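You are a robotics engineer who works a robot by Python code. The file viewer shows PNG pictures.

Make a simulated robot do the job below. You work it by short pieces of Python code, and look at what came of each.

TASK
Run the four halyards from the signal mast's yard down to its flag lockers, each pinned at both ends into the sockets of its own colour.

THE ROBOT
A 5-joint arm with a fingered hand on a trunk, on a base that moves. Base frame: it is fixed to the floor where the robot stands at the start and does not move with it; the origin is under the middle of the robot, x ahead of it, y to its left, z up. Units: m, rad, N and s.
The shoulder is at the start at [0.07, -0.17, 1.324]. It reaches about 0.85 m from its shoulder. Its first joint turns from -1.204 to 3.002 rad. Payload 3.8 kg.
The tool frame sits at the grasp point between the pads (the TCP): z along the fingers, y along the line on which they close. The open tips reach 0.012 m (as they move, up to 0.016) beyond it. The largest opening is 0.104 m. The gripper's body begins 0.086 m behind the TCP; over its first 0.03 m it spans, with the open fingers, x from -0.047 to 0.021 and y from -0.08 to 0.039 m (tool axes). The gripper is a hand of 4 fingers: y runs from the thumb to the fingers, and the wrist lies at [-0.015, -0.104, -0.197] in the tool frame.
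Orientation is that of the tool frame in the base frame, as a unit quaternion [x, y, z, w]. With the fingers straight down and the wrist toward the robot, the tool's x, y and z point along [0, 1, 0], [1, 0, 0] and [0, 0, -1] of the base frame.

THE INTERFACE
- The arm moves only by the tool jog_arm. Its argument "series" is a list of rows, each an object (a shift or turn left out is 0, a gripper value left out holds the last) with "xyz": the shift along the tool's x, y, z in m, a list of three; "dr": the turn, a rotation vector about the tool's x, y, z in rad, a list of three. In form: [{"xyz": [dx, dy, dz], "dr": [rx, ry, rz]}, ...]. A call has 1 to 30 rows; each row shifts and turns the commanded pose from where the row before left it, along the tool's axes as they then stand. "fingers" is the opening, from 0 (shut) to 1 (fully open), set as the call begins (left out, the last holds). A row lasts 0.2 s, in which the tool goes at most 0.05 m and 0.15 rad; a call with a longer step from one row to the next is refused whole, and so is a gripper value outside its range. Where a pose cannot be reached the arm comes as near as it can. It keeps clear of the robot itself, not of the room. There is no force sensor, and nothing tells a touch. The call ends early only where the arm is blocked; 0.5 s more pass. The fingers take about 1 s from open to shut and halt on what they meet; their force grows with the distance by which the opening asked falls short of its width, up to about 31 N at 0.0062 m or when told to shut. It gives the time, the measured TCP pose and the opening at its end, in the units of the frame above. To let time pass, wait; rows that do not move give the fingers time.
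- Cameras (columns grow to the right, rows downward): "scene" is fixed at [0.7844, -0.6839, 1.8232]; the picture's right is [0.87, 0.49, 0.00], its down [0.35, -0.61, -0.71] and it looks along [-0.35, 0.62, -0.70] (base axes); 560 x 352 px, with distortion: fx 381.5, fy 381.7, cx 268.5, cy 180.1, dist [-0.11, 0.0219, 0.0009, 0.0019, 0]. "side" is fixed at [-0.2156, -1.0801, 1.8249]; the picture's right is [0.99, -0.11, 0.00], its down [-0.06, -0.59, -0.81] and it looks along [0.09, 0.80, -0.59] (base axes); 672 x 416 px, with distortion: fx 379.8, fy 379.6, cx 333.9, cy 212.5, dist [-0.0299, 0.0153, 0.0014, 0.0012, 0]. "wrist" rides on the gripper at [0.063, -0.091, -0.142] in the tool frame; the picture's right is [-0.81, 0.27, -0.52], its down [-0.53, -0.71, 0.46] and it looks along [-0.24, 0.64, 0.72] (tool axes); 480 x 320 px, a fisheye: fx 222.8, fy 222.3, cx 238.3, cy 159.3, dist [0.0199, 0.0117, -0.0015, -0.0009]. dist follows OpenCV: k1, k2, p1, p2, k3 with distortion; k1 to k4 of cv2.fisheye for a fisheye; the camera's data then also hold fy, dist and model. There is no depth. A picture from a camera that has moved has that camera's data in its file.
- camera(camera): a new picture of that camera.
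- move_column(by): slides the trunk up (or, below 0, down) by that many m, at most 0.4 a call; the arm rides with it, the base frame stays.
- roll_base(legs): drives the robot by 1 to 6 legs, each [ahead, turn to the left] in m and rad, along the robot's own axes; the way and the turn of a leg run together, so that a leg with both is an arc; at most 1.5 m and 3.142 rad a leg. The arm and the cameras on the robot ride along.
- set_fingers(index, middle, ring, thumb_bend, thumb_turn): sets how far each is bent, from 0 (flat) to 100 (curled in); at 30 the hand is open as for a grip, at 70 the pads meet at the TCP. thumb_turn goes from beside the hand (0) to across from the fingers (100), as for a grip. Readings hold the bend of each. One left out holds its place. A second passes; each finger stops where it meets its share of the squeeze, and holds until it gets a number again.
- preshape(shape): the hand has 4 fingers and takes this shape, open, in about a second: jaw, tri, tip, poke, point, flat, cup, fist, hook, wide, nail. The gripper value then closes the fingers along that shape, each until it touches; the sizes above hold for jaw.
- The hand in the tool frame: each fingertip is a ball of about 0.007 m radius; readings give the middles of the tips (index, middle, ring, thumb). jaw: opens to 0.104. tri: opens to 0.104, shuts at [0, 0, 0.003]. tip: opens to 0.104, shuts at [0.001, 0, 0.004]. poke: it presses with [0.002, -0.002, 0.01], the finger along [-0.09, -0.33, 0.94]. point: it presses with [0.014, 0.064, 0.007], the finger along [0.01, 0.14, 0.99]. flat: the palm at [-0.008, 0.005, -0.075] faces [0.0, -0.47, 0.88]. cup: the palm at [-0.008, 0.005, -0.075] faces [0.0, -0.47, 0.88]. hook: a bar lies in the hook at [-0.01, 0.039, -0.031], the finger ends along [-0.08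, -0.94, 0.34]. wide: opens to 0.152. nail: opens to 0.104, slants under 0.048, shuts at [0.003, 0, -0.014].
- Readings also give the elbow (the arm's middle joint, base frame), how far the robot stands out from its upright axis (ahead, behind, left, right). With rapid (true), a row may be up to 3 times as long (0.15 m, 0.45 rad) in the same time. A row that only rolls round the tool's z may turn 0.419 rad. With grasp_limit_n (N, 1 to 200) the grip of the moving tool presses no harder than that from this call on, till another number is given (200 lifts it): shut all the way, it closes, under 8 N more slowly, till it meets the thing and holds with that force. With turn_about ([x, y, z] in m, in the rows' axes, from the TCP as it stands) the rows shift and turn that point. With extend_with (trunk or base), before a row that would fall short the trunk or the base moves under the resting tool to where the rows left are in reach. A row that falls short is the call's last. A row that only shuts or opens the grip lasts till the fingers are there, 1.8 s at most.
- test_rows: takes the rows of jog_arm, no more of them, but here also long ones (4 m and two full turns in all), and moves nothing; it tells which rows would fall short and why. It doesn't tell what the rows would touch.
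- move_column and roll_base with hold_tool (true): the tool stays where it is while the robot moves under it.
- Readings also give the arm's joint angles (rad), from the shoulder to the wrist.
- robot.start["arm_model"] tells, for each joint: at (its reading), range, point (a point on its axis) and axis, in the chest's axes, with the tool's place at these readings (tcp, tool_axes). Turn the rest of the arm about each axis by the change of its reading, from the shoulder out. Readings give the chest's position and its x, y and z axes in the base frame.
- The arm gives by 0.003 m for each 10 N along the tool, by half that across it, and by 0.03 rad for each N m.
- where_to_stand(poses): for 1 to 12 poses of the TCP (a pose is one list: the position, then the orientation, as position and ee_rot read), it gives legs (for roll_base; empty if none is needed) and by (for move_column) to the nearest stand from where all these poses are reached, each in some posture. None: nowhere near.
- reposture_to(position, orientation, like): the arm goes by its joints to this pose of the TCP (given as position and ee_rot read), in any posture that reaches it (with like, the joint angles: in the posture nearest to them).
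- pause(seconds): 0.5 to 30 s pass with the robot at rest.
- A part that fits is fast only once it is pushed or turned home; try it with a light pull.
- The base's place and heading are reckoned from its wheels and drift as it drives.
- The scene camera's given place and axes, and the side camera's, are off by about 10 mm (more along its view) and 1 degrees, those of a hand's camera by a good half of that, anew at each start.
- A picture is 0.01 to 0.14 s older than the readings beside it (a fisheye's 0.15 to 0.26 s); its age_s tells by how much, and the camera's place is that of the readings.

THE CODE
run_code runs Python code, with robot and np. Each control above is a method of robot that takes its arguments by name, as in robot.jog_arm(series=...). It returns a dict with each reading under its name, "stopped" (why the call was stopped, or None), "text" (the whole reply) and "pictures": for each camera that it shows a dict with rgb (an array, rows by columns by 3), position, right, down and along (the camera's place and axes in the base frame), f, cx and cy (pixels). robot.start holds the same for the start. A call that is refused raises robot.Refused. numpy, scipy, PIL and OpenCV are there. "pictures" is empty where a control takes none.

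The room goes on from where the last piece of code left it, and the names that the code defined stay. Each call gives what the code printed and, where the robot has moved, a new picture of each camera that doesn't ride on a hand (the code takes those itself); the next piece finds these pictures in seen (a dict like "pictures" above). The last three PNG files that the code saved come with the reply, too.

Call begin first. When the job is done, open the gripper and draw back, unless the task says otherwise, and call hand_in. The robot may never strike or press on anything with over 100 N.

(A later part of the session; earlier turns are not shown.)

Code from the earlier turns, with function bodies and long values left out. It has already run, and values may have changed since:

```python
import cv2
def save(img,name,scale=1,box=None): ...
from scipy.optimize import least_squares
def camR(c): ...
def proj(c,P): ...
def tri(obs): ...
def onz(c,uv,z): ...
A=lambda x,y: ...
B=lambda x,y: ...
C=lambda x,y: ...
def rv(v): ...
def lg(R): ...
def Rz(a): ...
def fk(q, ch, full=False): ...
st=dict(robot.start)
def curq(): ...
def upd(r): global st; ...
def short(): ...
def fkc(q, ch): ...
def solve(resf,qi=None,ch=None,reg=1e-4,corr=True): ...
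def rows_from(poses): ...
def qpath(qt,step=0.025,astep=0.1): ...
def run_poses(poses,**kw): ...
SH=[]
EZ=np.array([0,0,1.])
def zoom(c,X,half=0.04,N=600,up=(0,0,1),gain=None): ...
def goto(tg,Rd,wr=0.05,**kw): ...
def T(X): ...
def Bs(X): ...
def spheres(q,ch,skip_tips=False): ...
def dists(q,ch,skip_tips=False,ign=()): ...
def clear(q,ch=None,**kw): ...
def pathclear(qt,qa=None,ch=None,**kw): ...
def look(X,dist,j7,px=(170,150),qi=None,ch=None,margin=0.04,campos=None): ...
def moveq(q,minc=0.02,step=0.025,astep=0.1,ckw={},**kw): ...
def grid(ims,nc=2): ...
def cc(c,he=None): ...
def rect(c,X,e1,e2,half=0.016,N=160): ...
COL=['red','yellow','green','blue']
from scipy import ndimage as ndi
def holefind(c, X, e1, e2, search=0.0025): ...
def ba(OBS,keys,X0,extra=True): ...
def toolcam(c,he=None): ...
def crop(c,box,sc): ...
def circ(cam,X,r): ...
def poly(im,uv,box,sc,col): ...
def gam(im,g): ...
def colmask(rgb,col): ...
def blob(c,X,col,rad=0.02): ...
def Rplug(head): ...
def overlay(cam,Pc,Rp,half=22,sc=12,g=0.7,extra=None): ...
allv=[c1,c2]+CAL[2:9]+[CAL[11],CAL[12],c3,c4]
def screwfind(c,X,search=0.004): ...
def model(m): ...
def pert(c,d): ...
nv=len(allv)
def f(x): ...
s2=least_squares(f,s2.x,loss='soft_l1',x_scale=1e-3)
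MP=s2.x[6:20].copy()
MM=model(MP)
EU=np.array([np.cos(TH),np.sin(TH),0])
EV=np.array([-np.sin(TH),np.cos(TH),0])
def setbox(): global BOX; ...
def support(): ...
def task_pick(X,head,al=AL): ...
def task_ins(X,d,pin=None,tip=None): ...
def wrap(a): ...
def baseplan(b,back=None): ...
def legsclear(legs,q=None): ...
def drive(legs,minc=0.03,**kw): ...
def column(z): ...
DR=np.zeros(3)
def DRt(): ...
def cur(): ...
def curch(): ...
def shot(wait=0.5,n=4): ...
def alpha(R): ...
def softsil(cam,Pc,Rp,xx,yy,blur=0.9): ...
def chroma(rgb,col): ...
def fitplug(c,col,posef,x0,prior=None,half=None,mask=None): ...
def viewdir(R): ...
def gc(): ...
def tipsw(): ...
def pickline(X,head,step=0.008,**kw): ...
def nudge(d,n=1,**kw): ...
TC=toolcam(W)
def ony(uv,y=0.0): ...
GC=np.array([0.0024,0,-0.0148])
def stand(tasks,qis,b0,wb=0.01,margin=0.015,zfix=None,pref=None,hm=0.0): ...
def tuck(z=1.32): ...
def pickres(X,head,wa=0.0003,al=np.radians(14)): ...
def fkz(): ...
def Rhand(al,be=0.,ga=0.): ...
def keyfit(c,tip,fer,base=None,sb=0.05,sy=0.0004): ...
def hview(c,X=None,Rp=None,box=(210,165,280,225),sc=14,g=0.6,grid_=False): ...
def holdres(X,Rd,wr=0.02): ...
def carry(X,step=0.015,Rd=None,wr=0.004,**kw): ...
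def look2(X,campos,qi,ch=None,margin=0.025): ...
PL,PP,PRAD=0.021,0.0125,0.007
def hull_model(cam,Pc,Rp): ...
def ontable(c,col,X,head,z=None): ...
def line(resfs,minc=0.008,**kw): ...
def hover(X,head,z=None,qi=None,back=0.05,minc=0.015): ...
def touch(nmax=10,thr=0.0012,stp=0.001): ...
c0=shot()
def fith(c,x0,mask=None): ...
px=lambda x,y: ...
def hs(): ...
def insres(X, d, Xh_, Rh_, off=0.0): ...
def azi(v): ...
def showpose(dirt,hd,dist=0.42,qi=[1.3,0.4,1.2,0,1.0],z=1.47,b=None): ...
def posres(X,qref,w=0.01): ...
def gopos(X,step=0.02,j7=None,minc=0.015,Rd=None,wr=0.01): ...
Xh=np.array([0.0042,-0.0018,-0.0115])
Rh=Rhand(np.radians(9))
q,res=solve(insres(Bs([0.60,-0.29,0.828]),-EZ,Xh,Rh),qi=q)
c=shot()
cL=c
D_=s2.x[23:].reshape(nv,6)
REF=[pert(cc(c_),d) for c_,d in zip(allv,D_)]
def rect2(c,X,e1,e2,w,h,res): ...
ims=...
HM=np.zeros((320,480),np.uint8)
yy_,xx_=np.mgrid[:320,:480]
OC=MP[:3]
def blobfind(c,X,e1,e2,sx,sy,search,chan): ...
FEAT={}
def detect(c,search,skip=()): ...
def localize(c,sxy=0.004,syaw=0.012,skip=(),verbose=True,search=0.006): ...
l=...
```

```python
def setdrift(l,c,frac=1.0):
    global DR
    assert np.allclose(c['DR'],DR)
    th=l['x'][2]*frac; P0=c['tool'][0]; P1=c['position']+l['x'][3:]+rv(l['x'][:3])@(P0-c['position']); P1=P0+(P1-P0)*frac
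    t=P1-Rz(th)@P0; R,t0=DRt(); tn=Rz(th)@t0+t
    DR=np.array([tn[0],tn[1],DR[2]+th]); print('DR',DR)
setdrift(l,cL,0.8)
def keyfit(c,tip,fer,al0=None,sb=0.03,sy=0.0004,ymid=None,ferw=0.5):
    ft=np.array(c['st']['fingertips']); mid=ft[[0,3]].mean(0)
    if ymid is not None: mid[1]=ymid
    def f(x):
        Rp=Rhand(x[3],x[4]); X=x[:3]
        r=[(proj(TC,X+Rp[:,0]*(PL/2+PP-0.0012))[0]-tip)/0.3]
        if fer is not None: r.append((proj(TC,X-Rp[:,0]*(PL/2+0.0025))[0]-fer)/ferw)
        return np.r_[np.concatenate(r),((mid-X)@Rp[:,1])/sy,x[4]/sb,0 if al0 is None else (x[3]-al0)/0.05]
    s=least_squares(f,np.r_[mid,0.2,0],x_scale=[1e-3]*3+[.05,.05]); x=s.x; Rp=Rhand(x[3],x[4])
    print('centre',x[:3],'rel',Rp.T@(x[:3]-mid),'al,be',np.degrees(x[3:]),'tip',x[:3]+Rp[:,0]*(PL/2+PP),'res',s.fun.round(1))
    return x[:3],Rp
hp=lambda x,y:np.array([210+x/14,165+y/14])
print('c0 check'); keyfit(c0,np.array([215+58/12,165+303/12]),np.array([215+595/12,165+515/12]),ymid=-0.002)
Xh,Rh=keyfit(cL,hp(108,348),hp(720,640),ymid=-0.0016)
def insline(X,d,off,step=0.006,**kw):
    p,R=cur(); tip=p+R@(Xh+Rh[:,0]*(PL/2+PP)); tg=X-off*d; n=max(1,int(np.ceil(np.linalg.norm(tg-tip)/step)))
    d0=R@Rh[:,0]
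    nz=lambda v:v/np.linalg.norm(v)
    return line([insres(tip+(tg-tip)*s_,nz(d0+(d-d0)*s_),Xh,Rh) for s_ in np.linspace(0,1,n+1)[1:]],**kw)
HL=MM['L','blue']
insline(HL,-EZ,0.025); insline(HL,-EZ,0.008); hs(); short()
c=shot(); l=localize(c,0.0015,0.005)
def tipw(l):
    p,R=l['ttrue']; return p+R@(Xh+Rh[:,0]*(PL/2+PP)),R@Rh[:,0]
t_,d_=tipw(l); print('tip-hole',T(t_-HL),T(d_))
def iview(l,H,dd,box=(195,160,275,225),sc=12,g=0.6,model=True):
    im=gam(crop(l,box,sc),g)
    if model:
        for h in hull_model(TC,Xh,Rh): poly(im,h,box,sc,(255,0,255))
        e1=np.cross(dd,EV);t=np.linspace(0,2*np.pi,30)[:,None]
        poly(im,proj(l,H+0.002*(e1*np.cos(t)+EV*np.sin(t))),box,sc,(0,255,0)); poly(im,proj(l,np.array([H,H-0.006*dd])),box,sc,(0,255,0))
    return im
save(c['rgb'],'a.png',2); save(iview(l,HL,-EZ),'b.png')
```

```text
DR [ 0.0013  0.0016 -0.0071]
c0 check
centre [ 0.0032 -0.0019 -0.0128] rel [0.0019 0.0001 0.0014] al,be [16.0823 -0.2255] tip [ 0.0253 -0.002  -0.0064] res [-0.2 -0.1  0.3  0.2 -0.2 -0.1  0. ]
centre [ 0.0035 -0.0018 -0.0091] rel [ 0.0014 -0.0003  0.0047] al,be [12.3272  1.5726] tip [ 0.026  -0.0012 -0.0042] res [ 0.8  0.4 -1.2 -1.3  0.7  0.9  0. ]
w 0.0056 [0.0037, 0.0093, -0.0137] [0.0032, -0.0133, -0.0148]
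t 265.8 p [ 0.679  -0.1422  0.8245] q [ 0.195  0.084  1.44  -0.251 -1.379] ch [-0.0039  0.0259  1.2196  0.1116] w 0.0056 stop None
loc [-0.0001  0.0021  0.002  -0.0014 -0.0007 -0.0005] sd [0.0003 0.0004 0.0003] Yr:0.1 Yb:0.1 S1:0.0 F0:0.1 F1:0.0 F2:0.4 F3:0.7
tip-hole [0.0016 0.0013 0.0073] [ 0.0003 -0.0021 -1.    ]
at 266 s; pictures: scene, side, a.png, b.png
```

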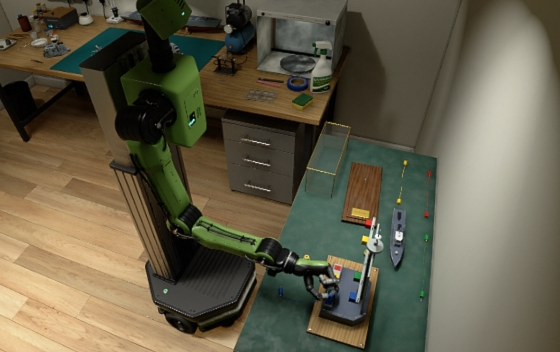

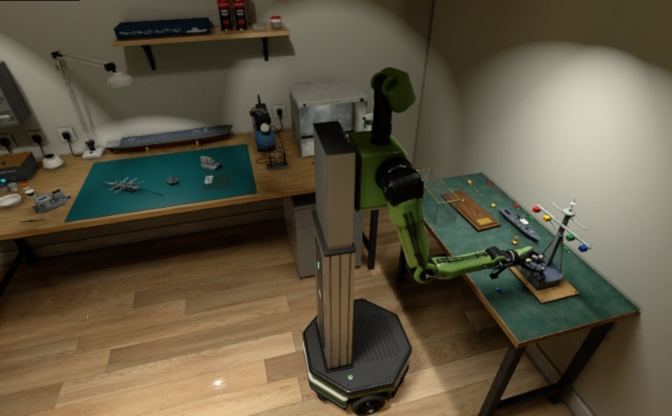

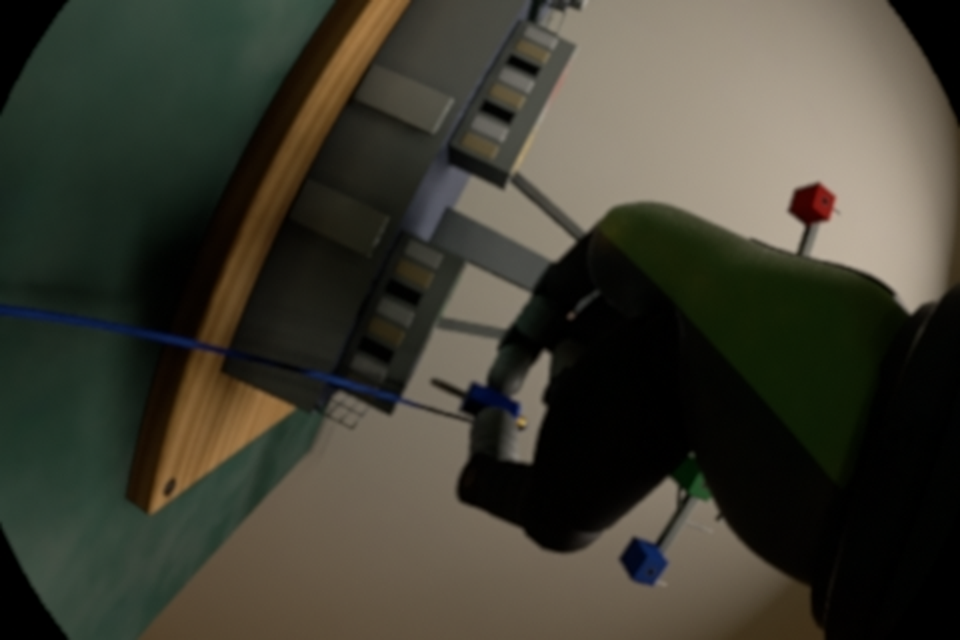

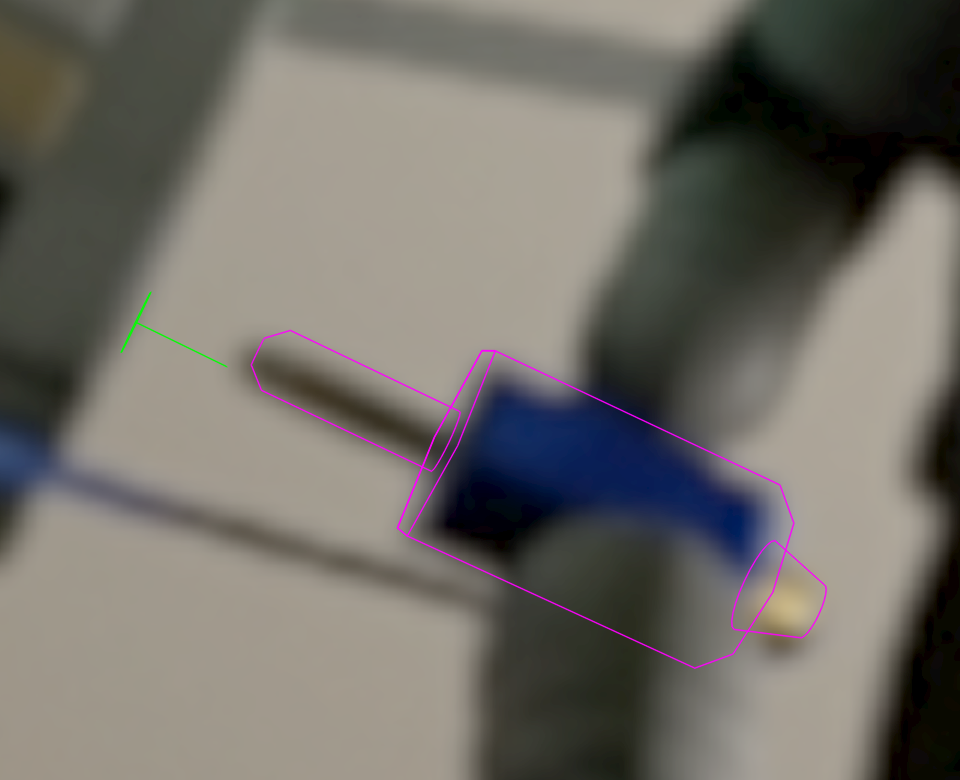

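```python
def tipb():
    p,R=cur(); return p+R@(Xh+Rh[:,0]*(PL/2+PP))
def servo(l,H,d,off,bias=np.zeros(3),step=0.004,**kw):
    t_,d_=tipw(l); delta=(H+bias-off*d)-t_
    p,R=cur(); dd=R@Rh[:,0]+(d-d_); dd/=np.linalg.norm(dd)
    return insline(tipb()+delta,dd,0,step,**kw)
def check(H,d,wait=0.5,**kw):
    c=shot(wait); l=localize(c,0.002,0.005,verbose=False); t_,d_=tipw(l); print('tip-hole mm',(T(t_-H)*1000).round(1),'dir',T(d_).round(3),'n',l['n'],'w',st['width']); return l
servo(l,HL,-EZ,0.002); l1=check(HL,-EZ)
servo(l1,HL,-EZ,0.0); l2=check(HL,-EZ)
servo(l2,HL,-EZ,-0.002); l3=check(HL,-EZ)
save(np.hstack([iview(x,HL,-EZ,(200,165,270,220),8) for x in (l1,l2,l3)]),'a.png')
```

```text
tip-hole mm [-0.1  0.2  2.2] dir [ 0.002 -0.002 -1.   ] n 6 w 0.0056
tip-hole mm [-0.2  0.2 -0.5] dir [-0.002  0.006 -1.   ] n 6 w 0.0056
tip-hole mm [ 0.  -0.1 -1. ] dir [ 0.001 -0.002 -1.   ] n 6 w 0.0056
at 270 s; pictures: scene, side, a.png
```

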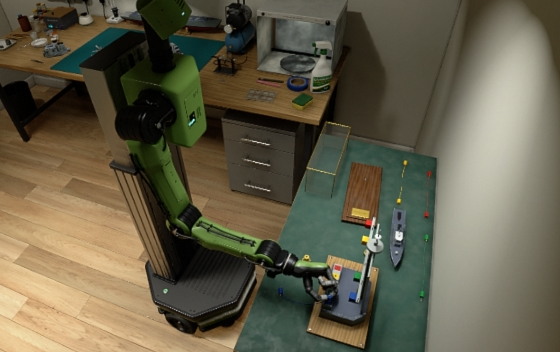

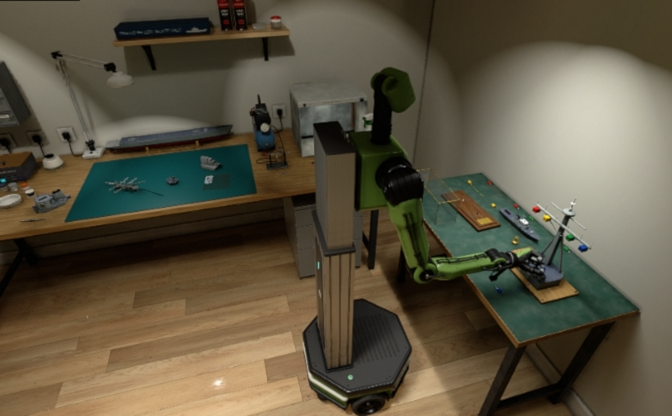

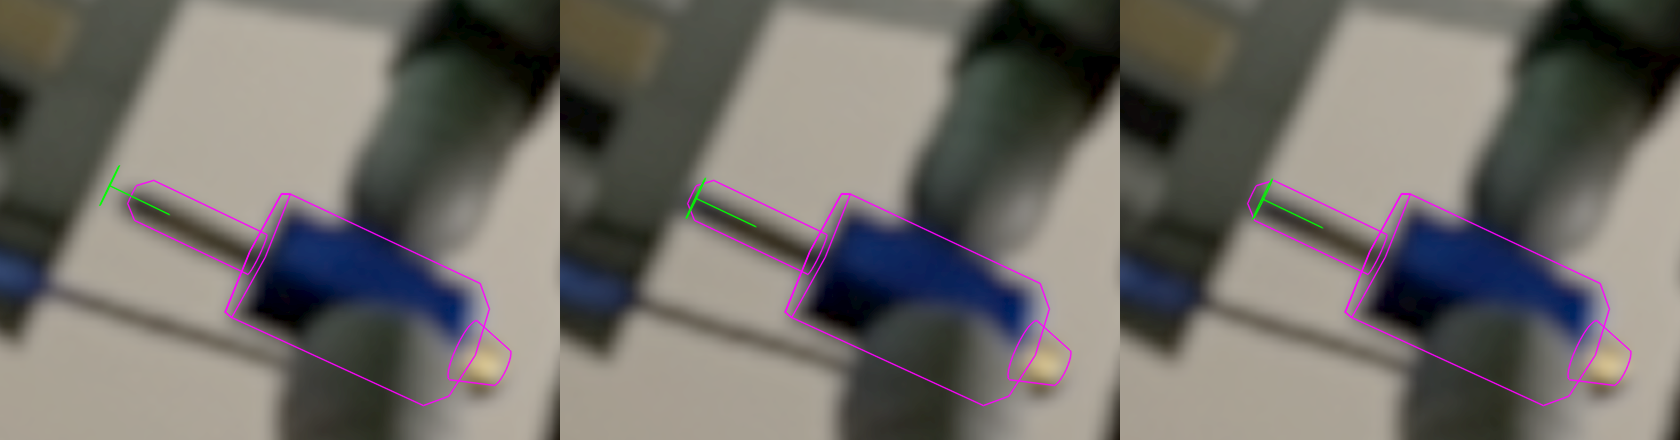

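```python
def push(d,dist): 
    p,R=cur(); return insline(tipb()+dist*d,R@Rh[:,0],0,0.002)
push(-EZ,0.0015); l4=check(HL,-EZ)
push(-EZ,0.0015); l5=check(HL,-EZ)
save(np.hstack([iview(x,HL,-EZ,(200,165,270,220),8) for x in (l3,l4,l5)]),'a.png')
```

```text
tip-hole mm [ 0.2  0.  -2.8] dir [ 0.001 -0.002 -1.   ] n 6 w 0.0051
tip-hole mm [ 0.2  0.  -3.6] dir [ 0.001 -0.002 -1.   ] n 6 w 0.0051
at 272 s; pictures: scene, side, a.png
```

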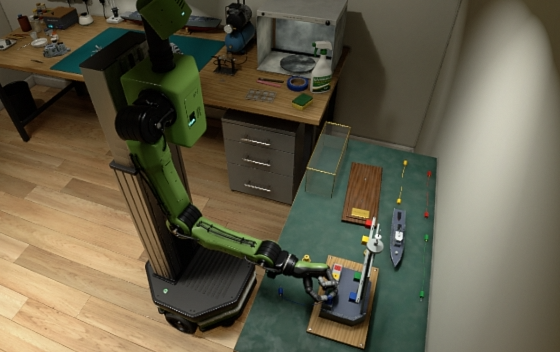

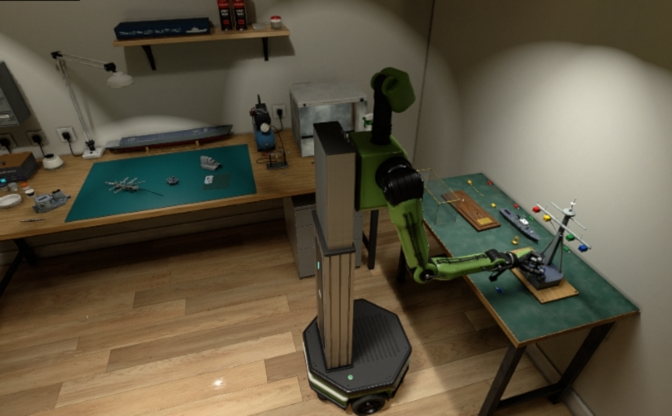

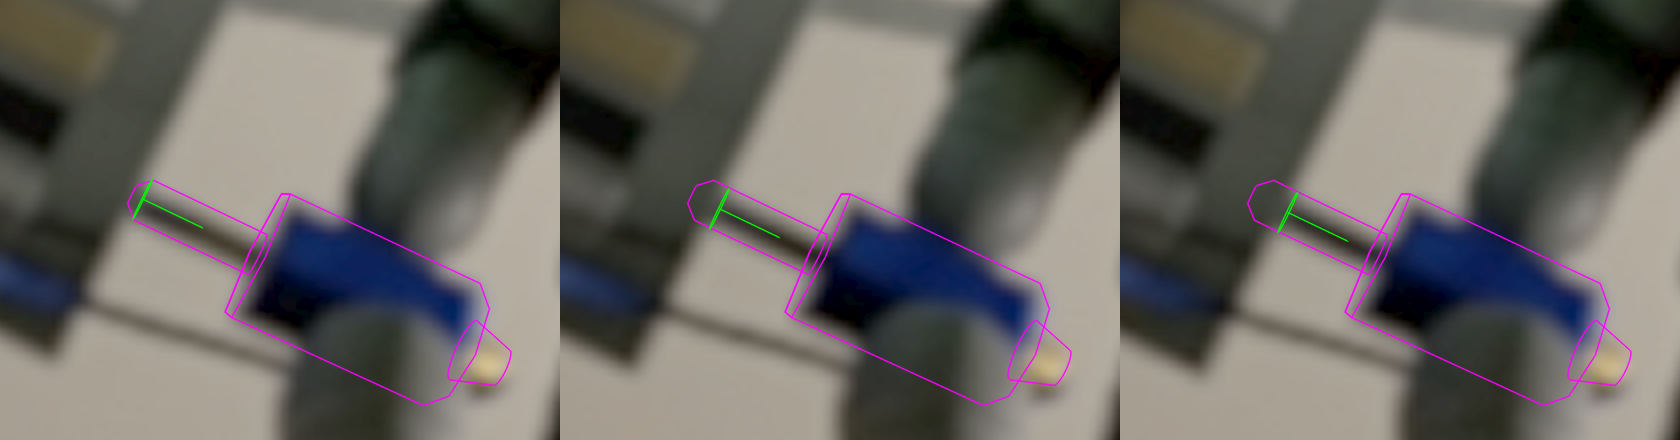

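```python
push(-EZ,0.003); l6=check(HL,-EZ)
push(-EZ,0.0025); l7=check(HL,-EZ)
push(-EZ,0.002); l8=check(HL,-EZ)
save(np.hstack([iview(x,HL,-EZ,(200,165,270,220),8) for x in (l6,l7,l8)]),'a.png')
```

```text
tip-hole mm [ 0.2  0.1 -7.5] dir [ 0.002 -0.002 -1.   ] n 6 w 0.0054
tip-hole mm [ 0.5  0.4 -9.2] dir [ 0.002 -0.001 -1.   ] n 6 w 0.0048
tip-hole mm [  0.7   0.7 -10. ] dir [ 0.004 -0.002 -1.   ] n 5 w 0.0048
at 275 s; pictures: scene, side, a.png
```

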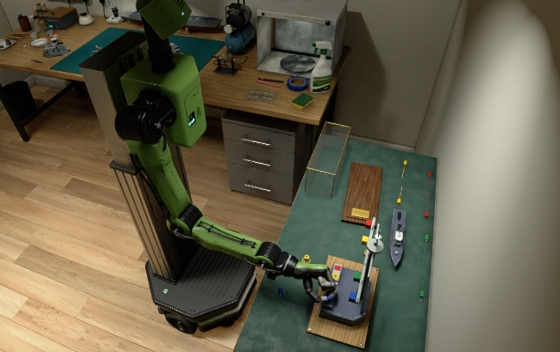

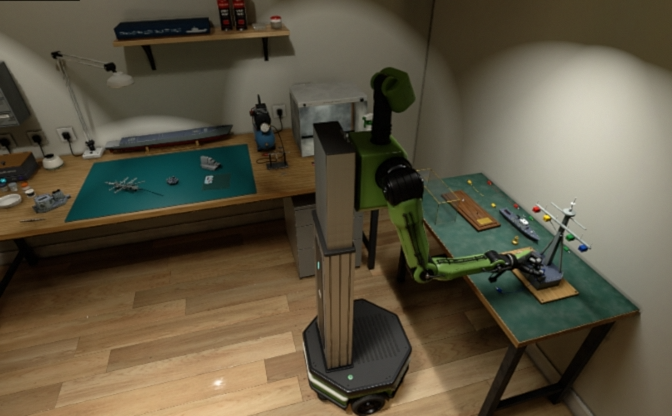

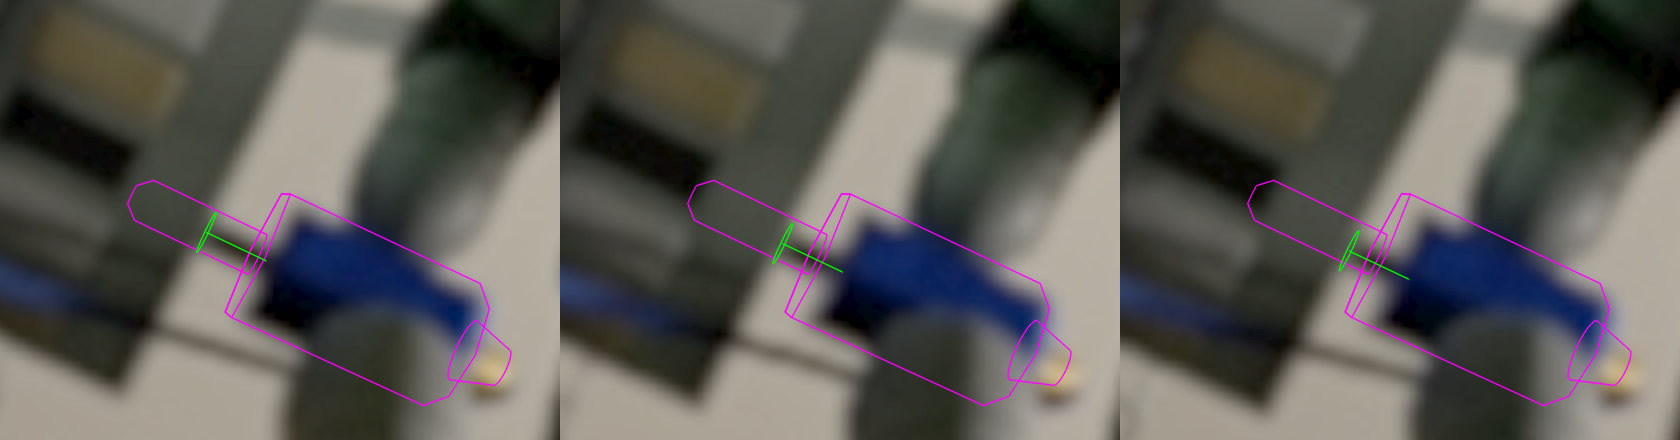

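```python
push(-EZ,-0.003); l9=check(HL,-EZ)
upd(robot.jog_arm(series=[{}]*2,fingers=0.24)); hs()
l10=check(HL,-EZ)
def seated(l,H,d,gap,box=(200,160,280,225),sc=10,g=0.6,roll=0.):
    e=np.cross(d,EV); Rp=np.array([d,EV,e]).T@rv([roll,0,0]); im=gam(crop(l,box,sc),g)
    for h in hull_model(l,H-d*(PL/2+gap),Rp): poly(im,h,box,sc,(255,0,255))
    return im
save(np.hstack([seated(l9,HL,-EZ,0.004),seated(l10,HL,-EZ,0.004)]),'a.png'); save(l10['rgb'],'b.png',2)
```

```text
tip-hole mm [ 0.5  0.1 -9.2] dir [ 0.001 -0.001 -1.   ] n 6 w 0.0048
w 0.0258 [0.0032, 0.0208, -0.0137] [0.0015, -0.0214, -0.0146]
tip-hole mm [ 1.2  0.9 -9.1] dir [ 0.001 -0.002 -1.   ] n 6 w 0.0251
at 279 s; pictures: scene, side, a.png, b.png
```

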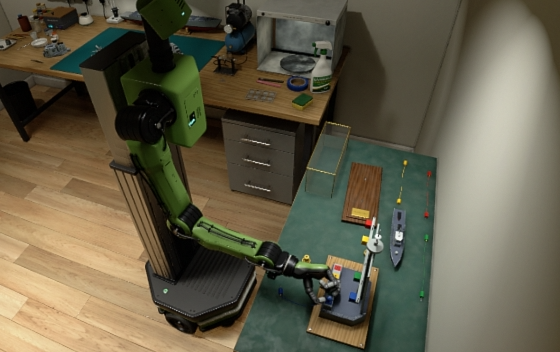

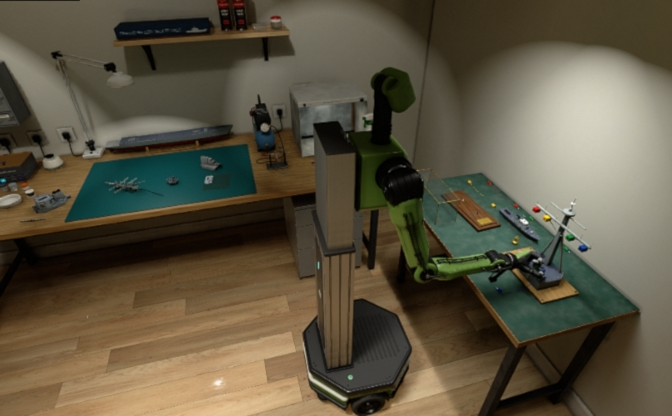

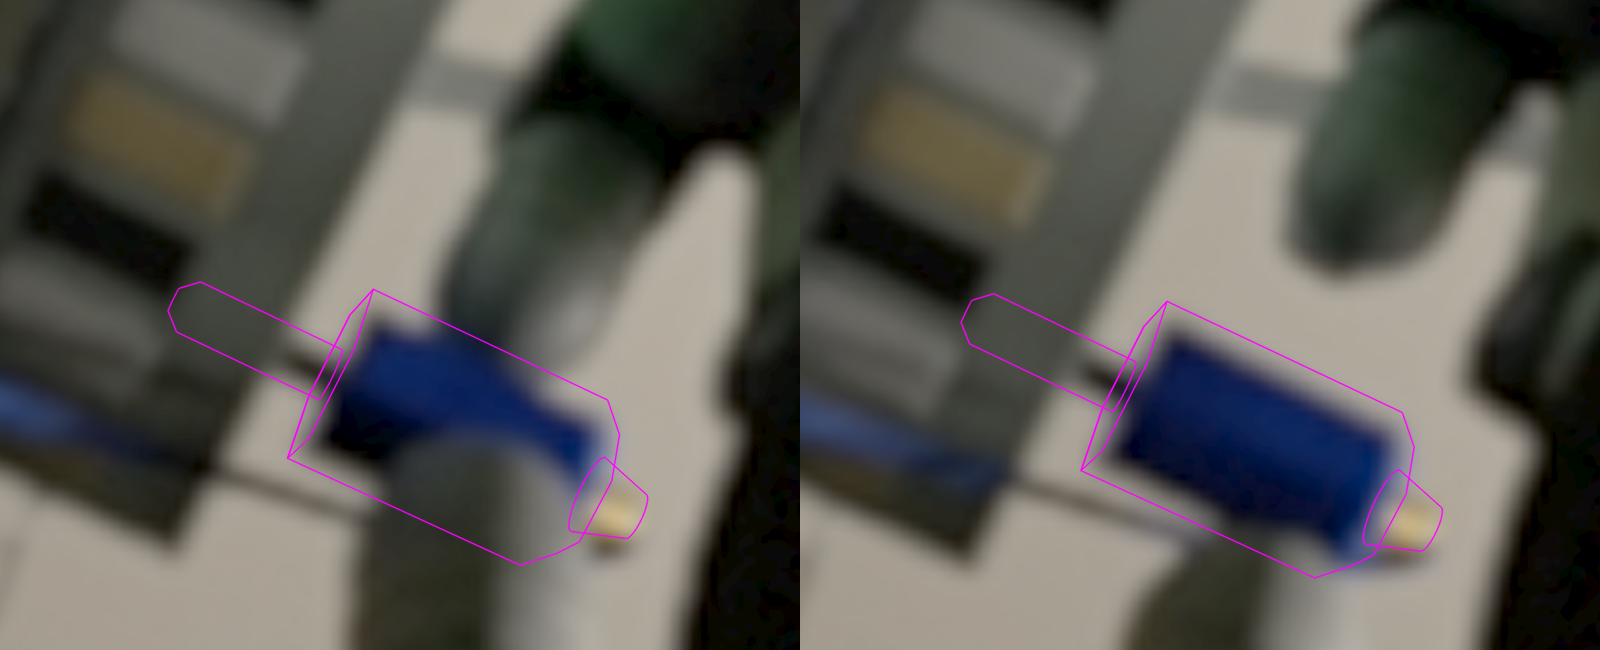

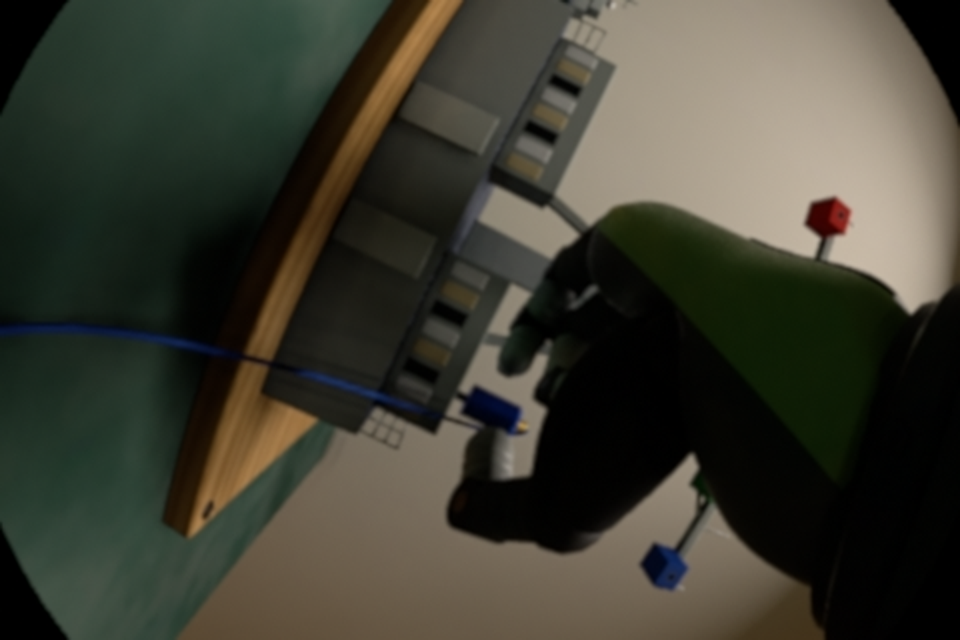

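```python
def gct(l):
    p,R=l['ttrue']; return p+R@(GC+[0,-0.0012,0])
Gt=HL+EZ*(0.004+0.0125)
dl=Gt-gct(l10); print(T(dl),cur()[1].T@dl)
insline(tipb()+dl,-EZ,0,0.003)
l=check(HL,-EZ); print(T(Gt-gct(l)))
upd(robot.jog_arm(series=[{}],fingers=0.0,grasp_limit_n=20)); hs()
l11=check(HL,-EZ,1.0); hs()
save(np.hstack([seated(l,HL,-EZ,0.004),seated(l11,HL,-EZ,0.004)]),'a.png')
```

```text
[ 0.0023 -0.0051  0.0004] [-0.0014 -0.0022  0.0049]
tip-hole mm [ 1.9 -5.2 -9. ] dir [ 0.    -0.003 -1.   ] n 6 w 0.0251
[0.0015 0.001  0.0002]
w 0.0101 [0.0028, 0.0117, -0.0136] [0.0036, -0.0094, -0.0159]
tip-hole mm [ 2.  -4.1 -8. ] dir [-0.    -0.002 -1.   ] n 6 w 0.0086
w 0.0086 [0.0073, 0.0119, -0.0128] [0.001, -0.0101, -0.016]
at 283 s; pictures: scene, side, a.png
```

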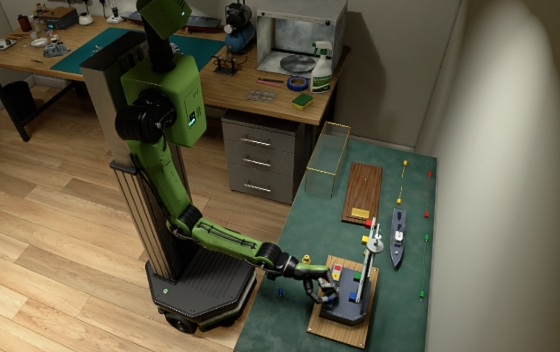

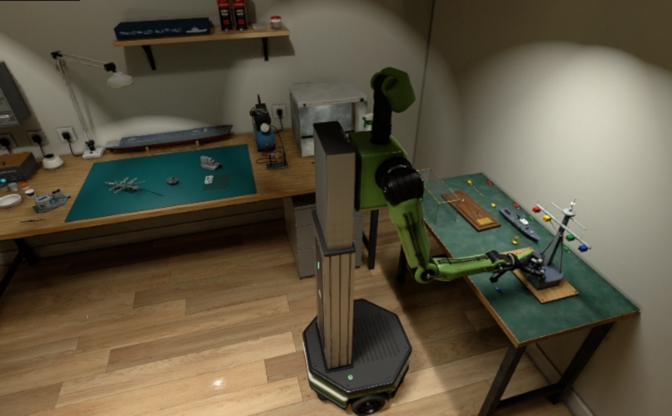

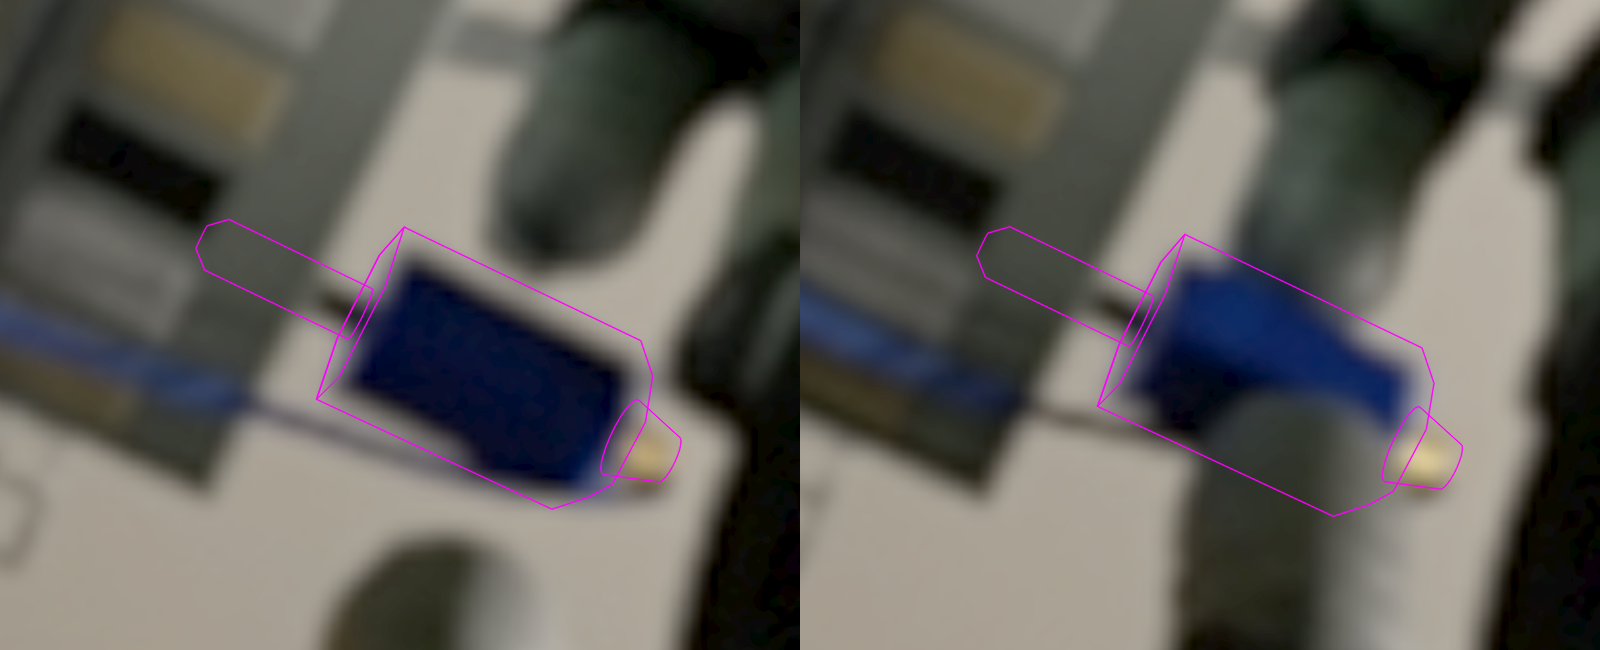

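```python
ls=[]
for i in range(3):
    push(-EZ,0.002); ls.append(check(HL,-EZ)); hs()
save(np.hstack([seated(x,HL,-EZ,0.0,(205,160,275,225),8) for x in ls]),'a.png')
```

```text
tip-hole mm [ 2.  -4.1 -8.4] dir [ 0.004 -0.002 -1.   ] n 6 w 0.0086
w 0.0086 [0.0073, 0.0119, -0.0128] [0.001, -0.0101, -0.016]
tip-hole mm [ 2.2 -3.8 -8.7] dir [ 0.005 -0.002 -1.   ] n 6 w 0.0085
w 0.0085 [0.0073, 0.0119, -0.0128] [0.001, -0.0101, -0.016]
tip-hole mm [ 2.4 -3.5 -9. ] dir [ 0.008 -0.002 -1.   ] n 6 w 0.0085
w 0.0085 [0.0073, 0.0119, -0.0128] [0.0008, -0.0099, -0.0157]
at 288 s; pictures: scene, side, a.png
```

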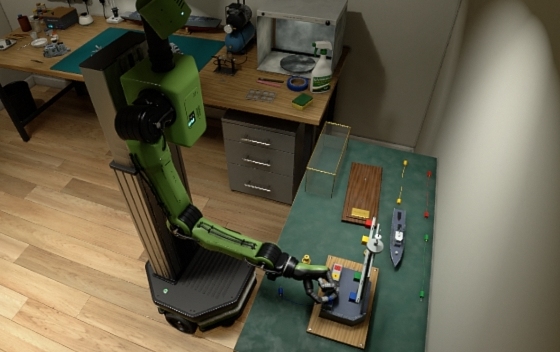

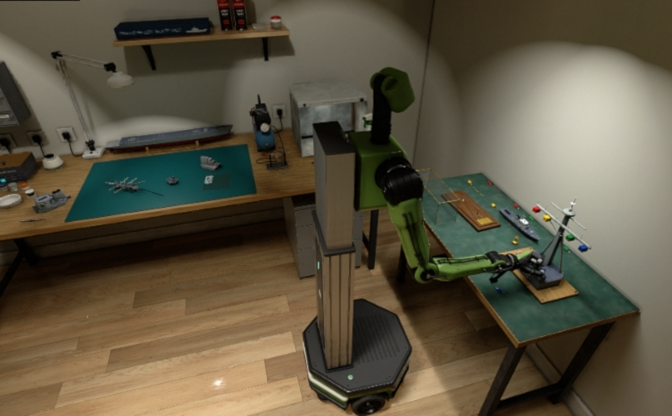

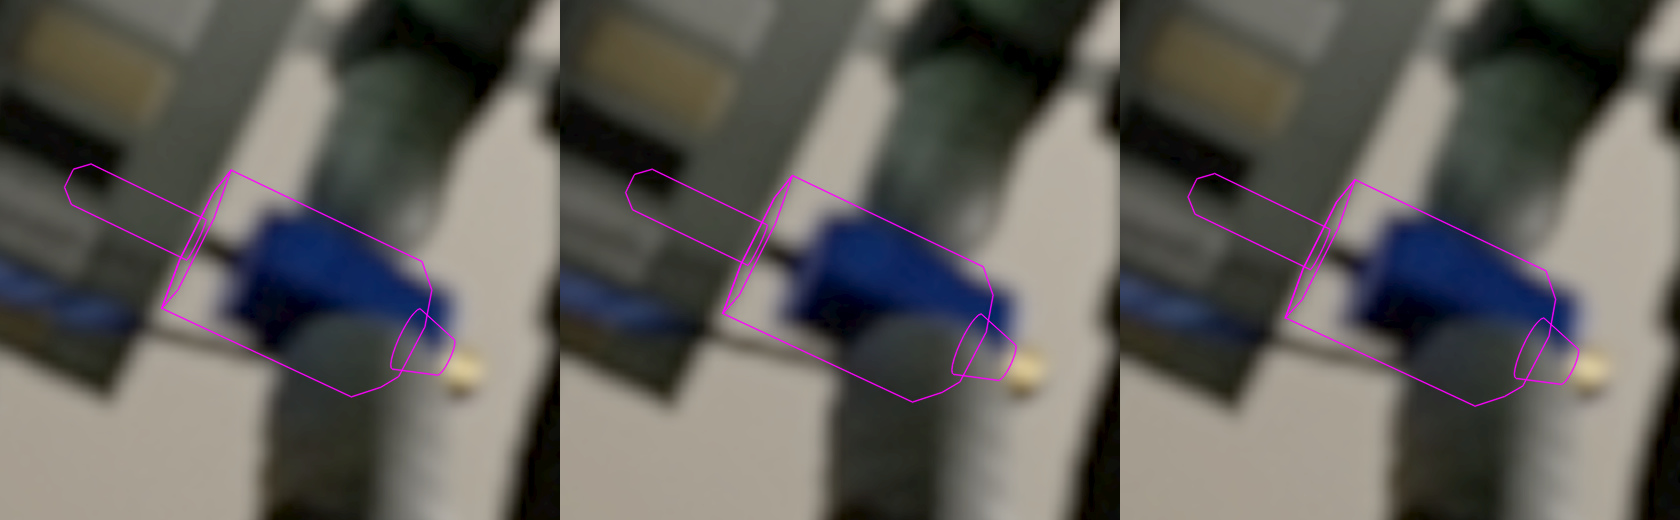

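```python
print(st['text'])
push(-EZ,-0.0055); la=check(HL,-EZ)
upd(robot.jog_arm(series=[{}]*2,fingers=0.24)); hs()
lb=check(HL,-EZ); print(T(Gt-gct(lb)))
save(np.hstack([seated(x,HL,-EZ,0.004,(200,160,280,225),10) for x in (la,lb)]),'a.png')
```

```text
clock: 288.1
position: [0.6815, -0.1434, 0.809]
ee_rot: [0.211, 0.748, -0.185, 0.602]
width: 0.0085
shape: nail
bend: [74.0, 100.0, 100.0, 50.0, 100.0]
fingertips: [[0.0073, 0.0119, -0.0128], [-0.0077, -0.0033, -0.0581], [-0.0253, -0.0053, -0.0648], [0.0008, -0.0099, -0.0157]]
joint angles: [0.204, 0.091, 0.0, 1.361, 0.0, -0.18, -1.372]
elbow: [0.1828, -0.1546, 0.8972]
trunk travel left (down, up): [-0.673, 0.267]
robot x, y, heading: [-0.0054, 0.0269, 0.121]
stands out: [0.677, 0.272, 0.309, 0.309]
chest position: [-0.0076, 0.0262, 1.2209]
chest axes: [[0.993, 0.1184, 0.0014], [-0.1184, 0.993, -0.0006], [-0.0015, 0.0004, 1.0]]
  line off [0.     0.0003 0.0053]
tip-hole mm [ 2.1 -3.9 -8.7] dir [ 0.    -0.001 -1.   ] n 6 w 0.0085
w 0.0264 [0.0017, 0.0201, -0.0137] [0.002, -0.0196, -0.0153]
tip-hole mm [ 3.3 -5.  -9.4] dir [-0.003 -0.005 -1.   ] n 6 w 0.0258
[0.     0.0008 0.0006]
at 291 s; pictures: scene, side, a.png
```

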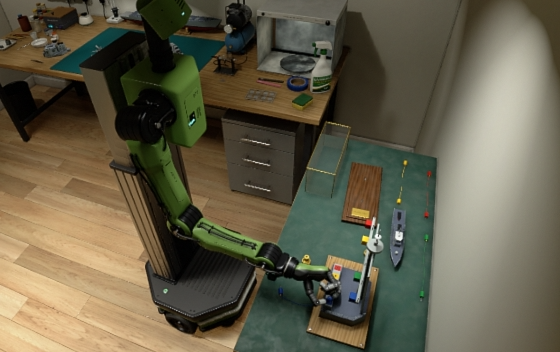

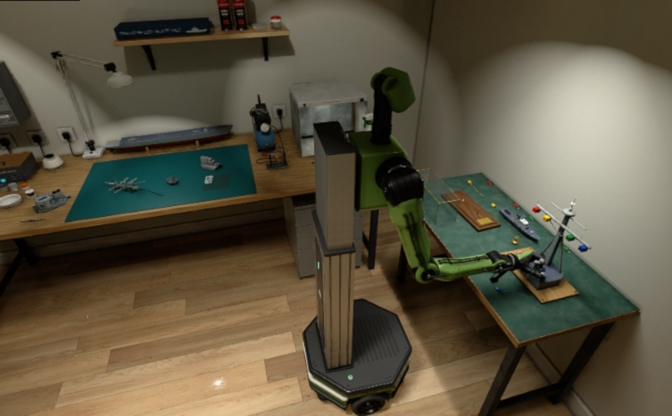

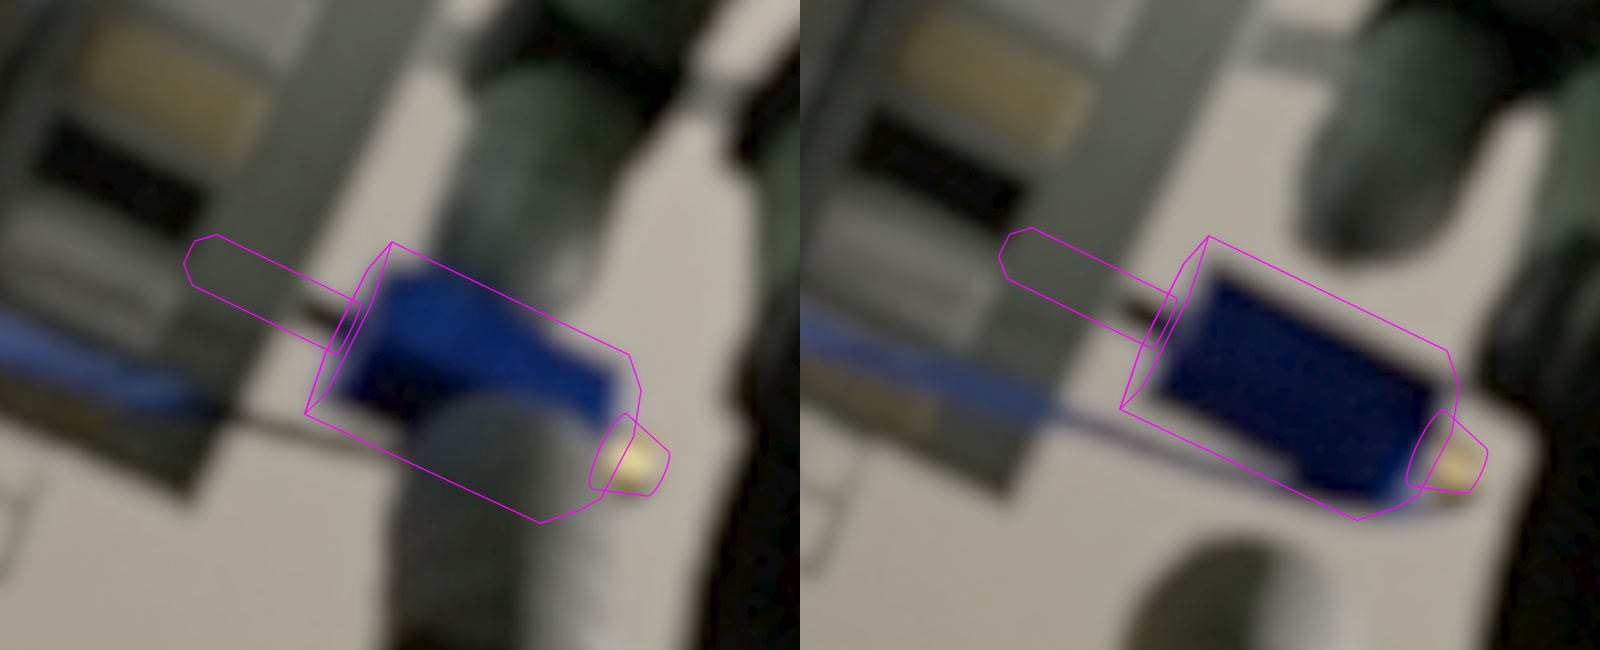

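```python
nudge(Bs([0,0.0004,0.0006]))
upd(robot.jog_arm(series=[{}],fingers=0.0,grasp_limit_n=9)); l0=check(HL,-EZ,1.0); hs()
ls=[l0]
for i in range(2):
    nudge([0,0,0.0015]); ls.append(check(HL,-EZ)); hs()
save(np.hstack([seated(x,HL,-EZ,0.004,(205,160,275,225),8) for x in ls]),'a.png')
```

```text
tip-hole mm [ 3.  -4.5 -8.6] dir [-0.004 -0.005 -1.   ] n 6 w 0.0104
w 0.0104 [0.0031, 0.0115, -0.014] [0.0024, -0.0123, -0.0159]
tip-hole mm [ 2.7 -5.  -8. ] dir [-0.004 -0.004 -1.   ] n 6 w 0.0103
w 0.0103 [0.0031, 0.0115, -0.014] [0.0024, -0.0123, -0.0159]
tip-hole mm [ 3.  -5.6 -6.8] dir [-0.003 -0.005 -1.   ] n 6 w 0.0104
w 0.0104 [0.0031, 0.0115, -0.014] [0.0024, -0.0123, -0.0159]
at 297 s; pictures: scene, side, a.png
```

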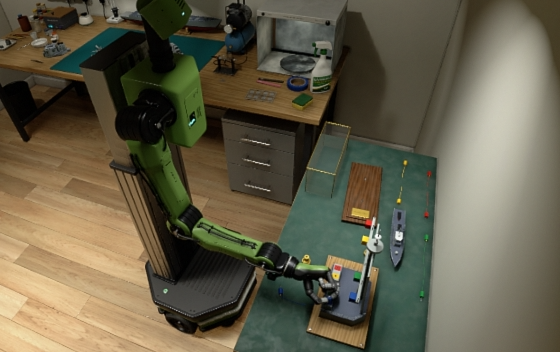

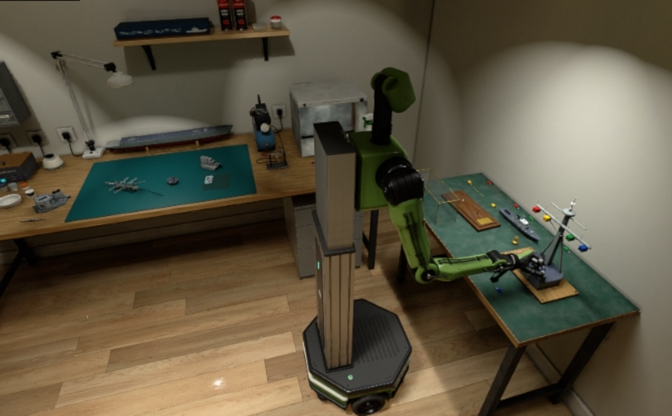

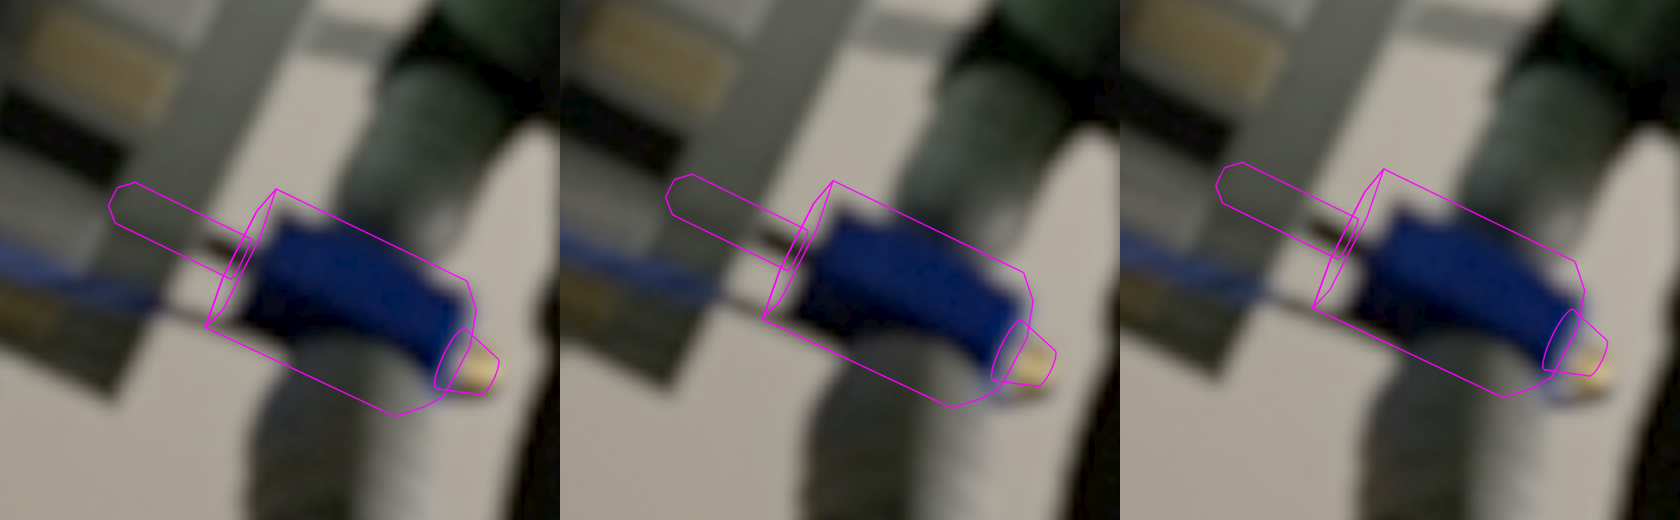

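```python
insline(tipb()+Bs([0.0001,0.001,-0.002]),-EZ,0,0.002); l0=check(HL,-EZ)
upd(robot.jog_arm(series=[{}]*3,fingers=0.0,grasp_limit_n=16)); l1=check(HL,-EZ); hs()
def wig(d,dist,amp=0.0007,n=8):
    p,R=cur(); t0=tipb(); dd=R@Rh[:,0]; e1=np.cross(d,EV); pts=[t0+d*dist*min(1,(i+1)/n*1.5)+(amp*(e1*np.cos(i*np.pi/2)+EV*np.sin(i*np.pi/2)) if i<n-1 else 0) for i in range(n)]
    return line([insres(x,dd,Xh,Rh) for x in pts])
wig(-EZ,0.005); l2=check(HL,-EZ); hs(); print(st['stopped'],st['chest axes'][0])
save(np.hstack([seated(x,HL,-EZ,0.004,(205,160,275,225),8) for x in (l0,l1,l2)]),'a.png')
```

```text
tip-hole mm [ 2.3 -4.3 -7.7] dir [-0.001 -0.003 -1.   ] n 6 w 0.0091
tip-hole mm [ 2.3 -4.9 -7.8] dir [-0.003 -0.004 -1.   ] n 6 w 0.0086
w 0.0086 [0.0034, 0.0112, -0.0145] [0.002, -0.0105, -0.015]
tip-hole mm [  2.7  -4.1 -10.1] dir [ 0.001 -0.003 -1.   ] n 6 w 0.0086
w 0.0086 [0.0034, 0.0112, -0.0145] [0.002, -0.0105, -0.015]
None [0.993, 0.1185, 0.0005]
at 302 s; pictures: scene, side, a.png
```

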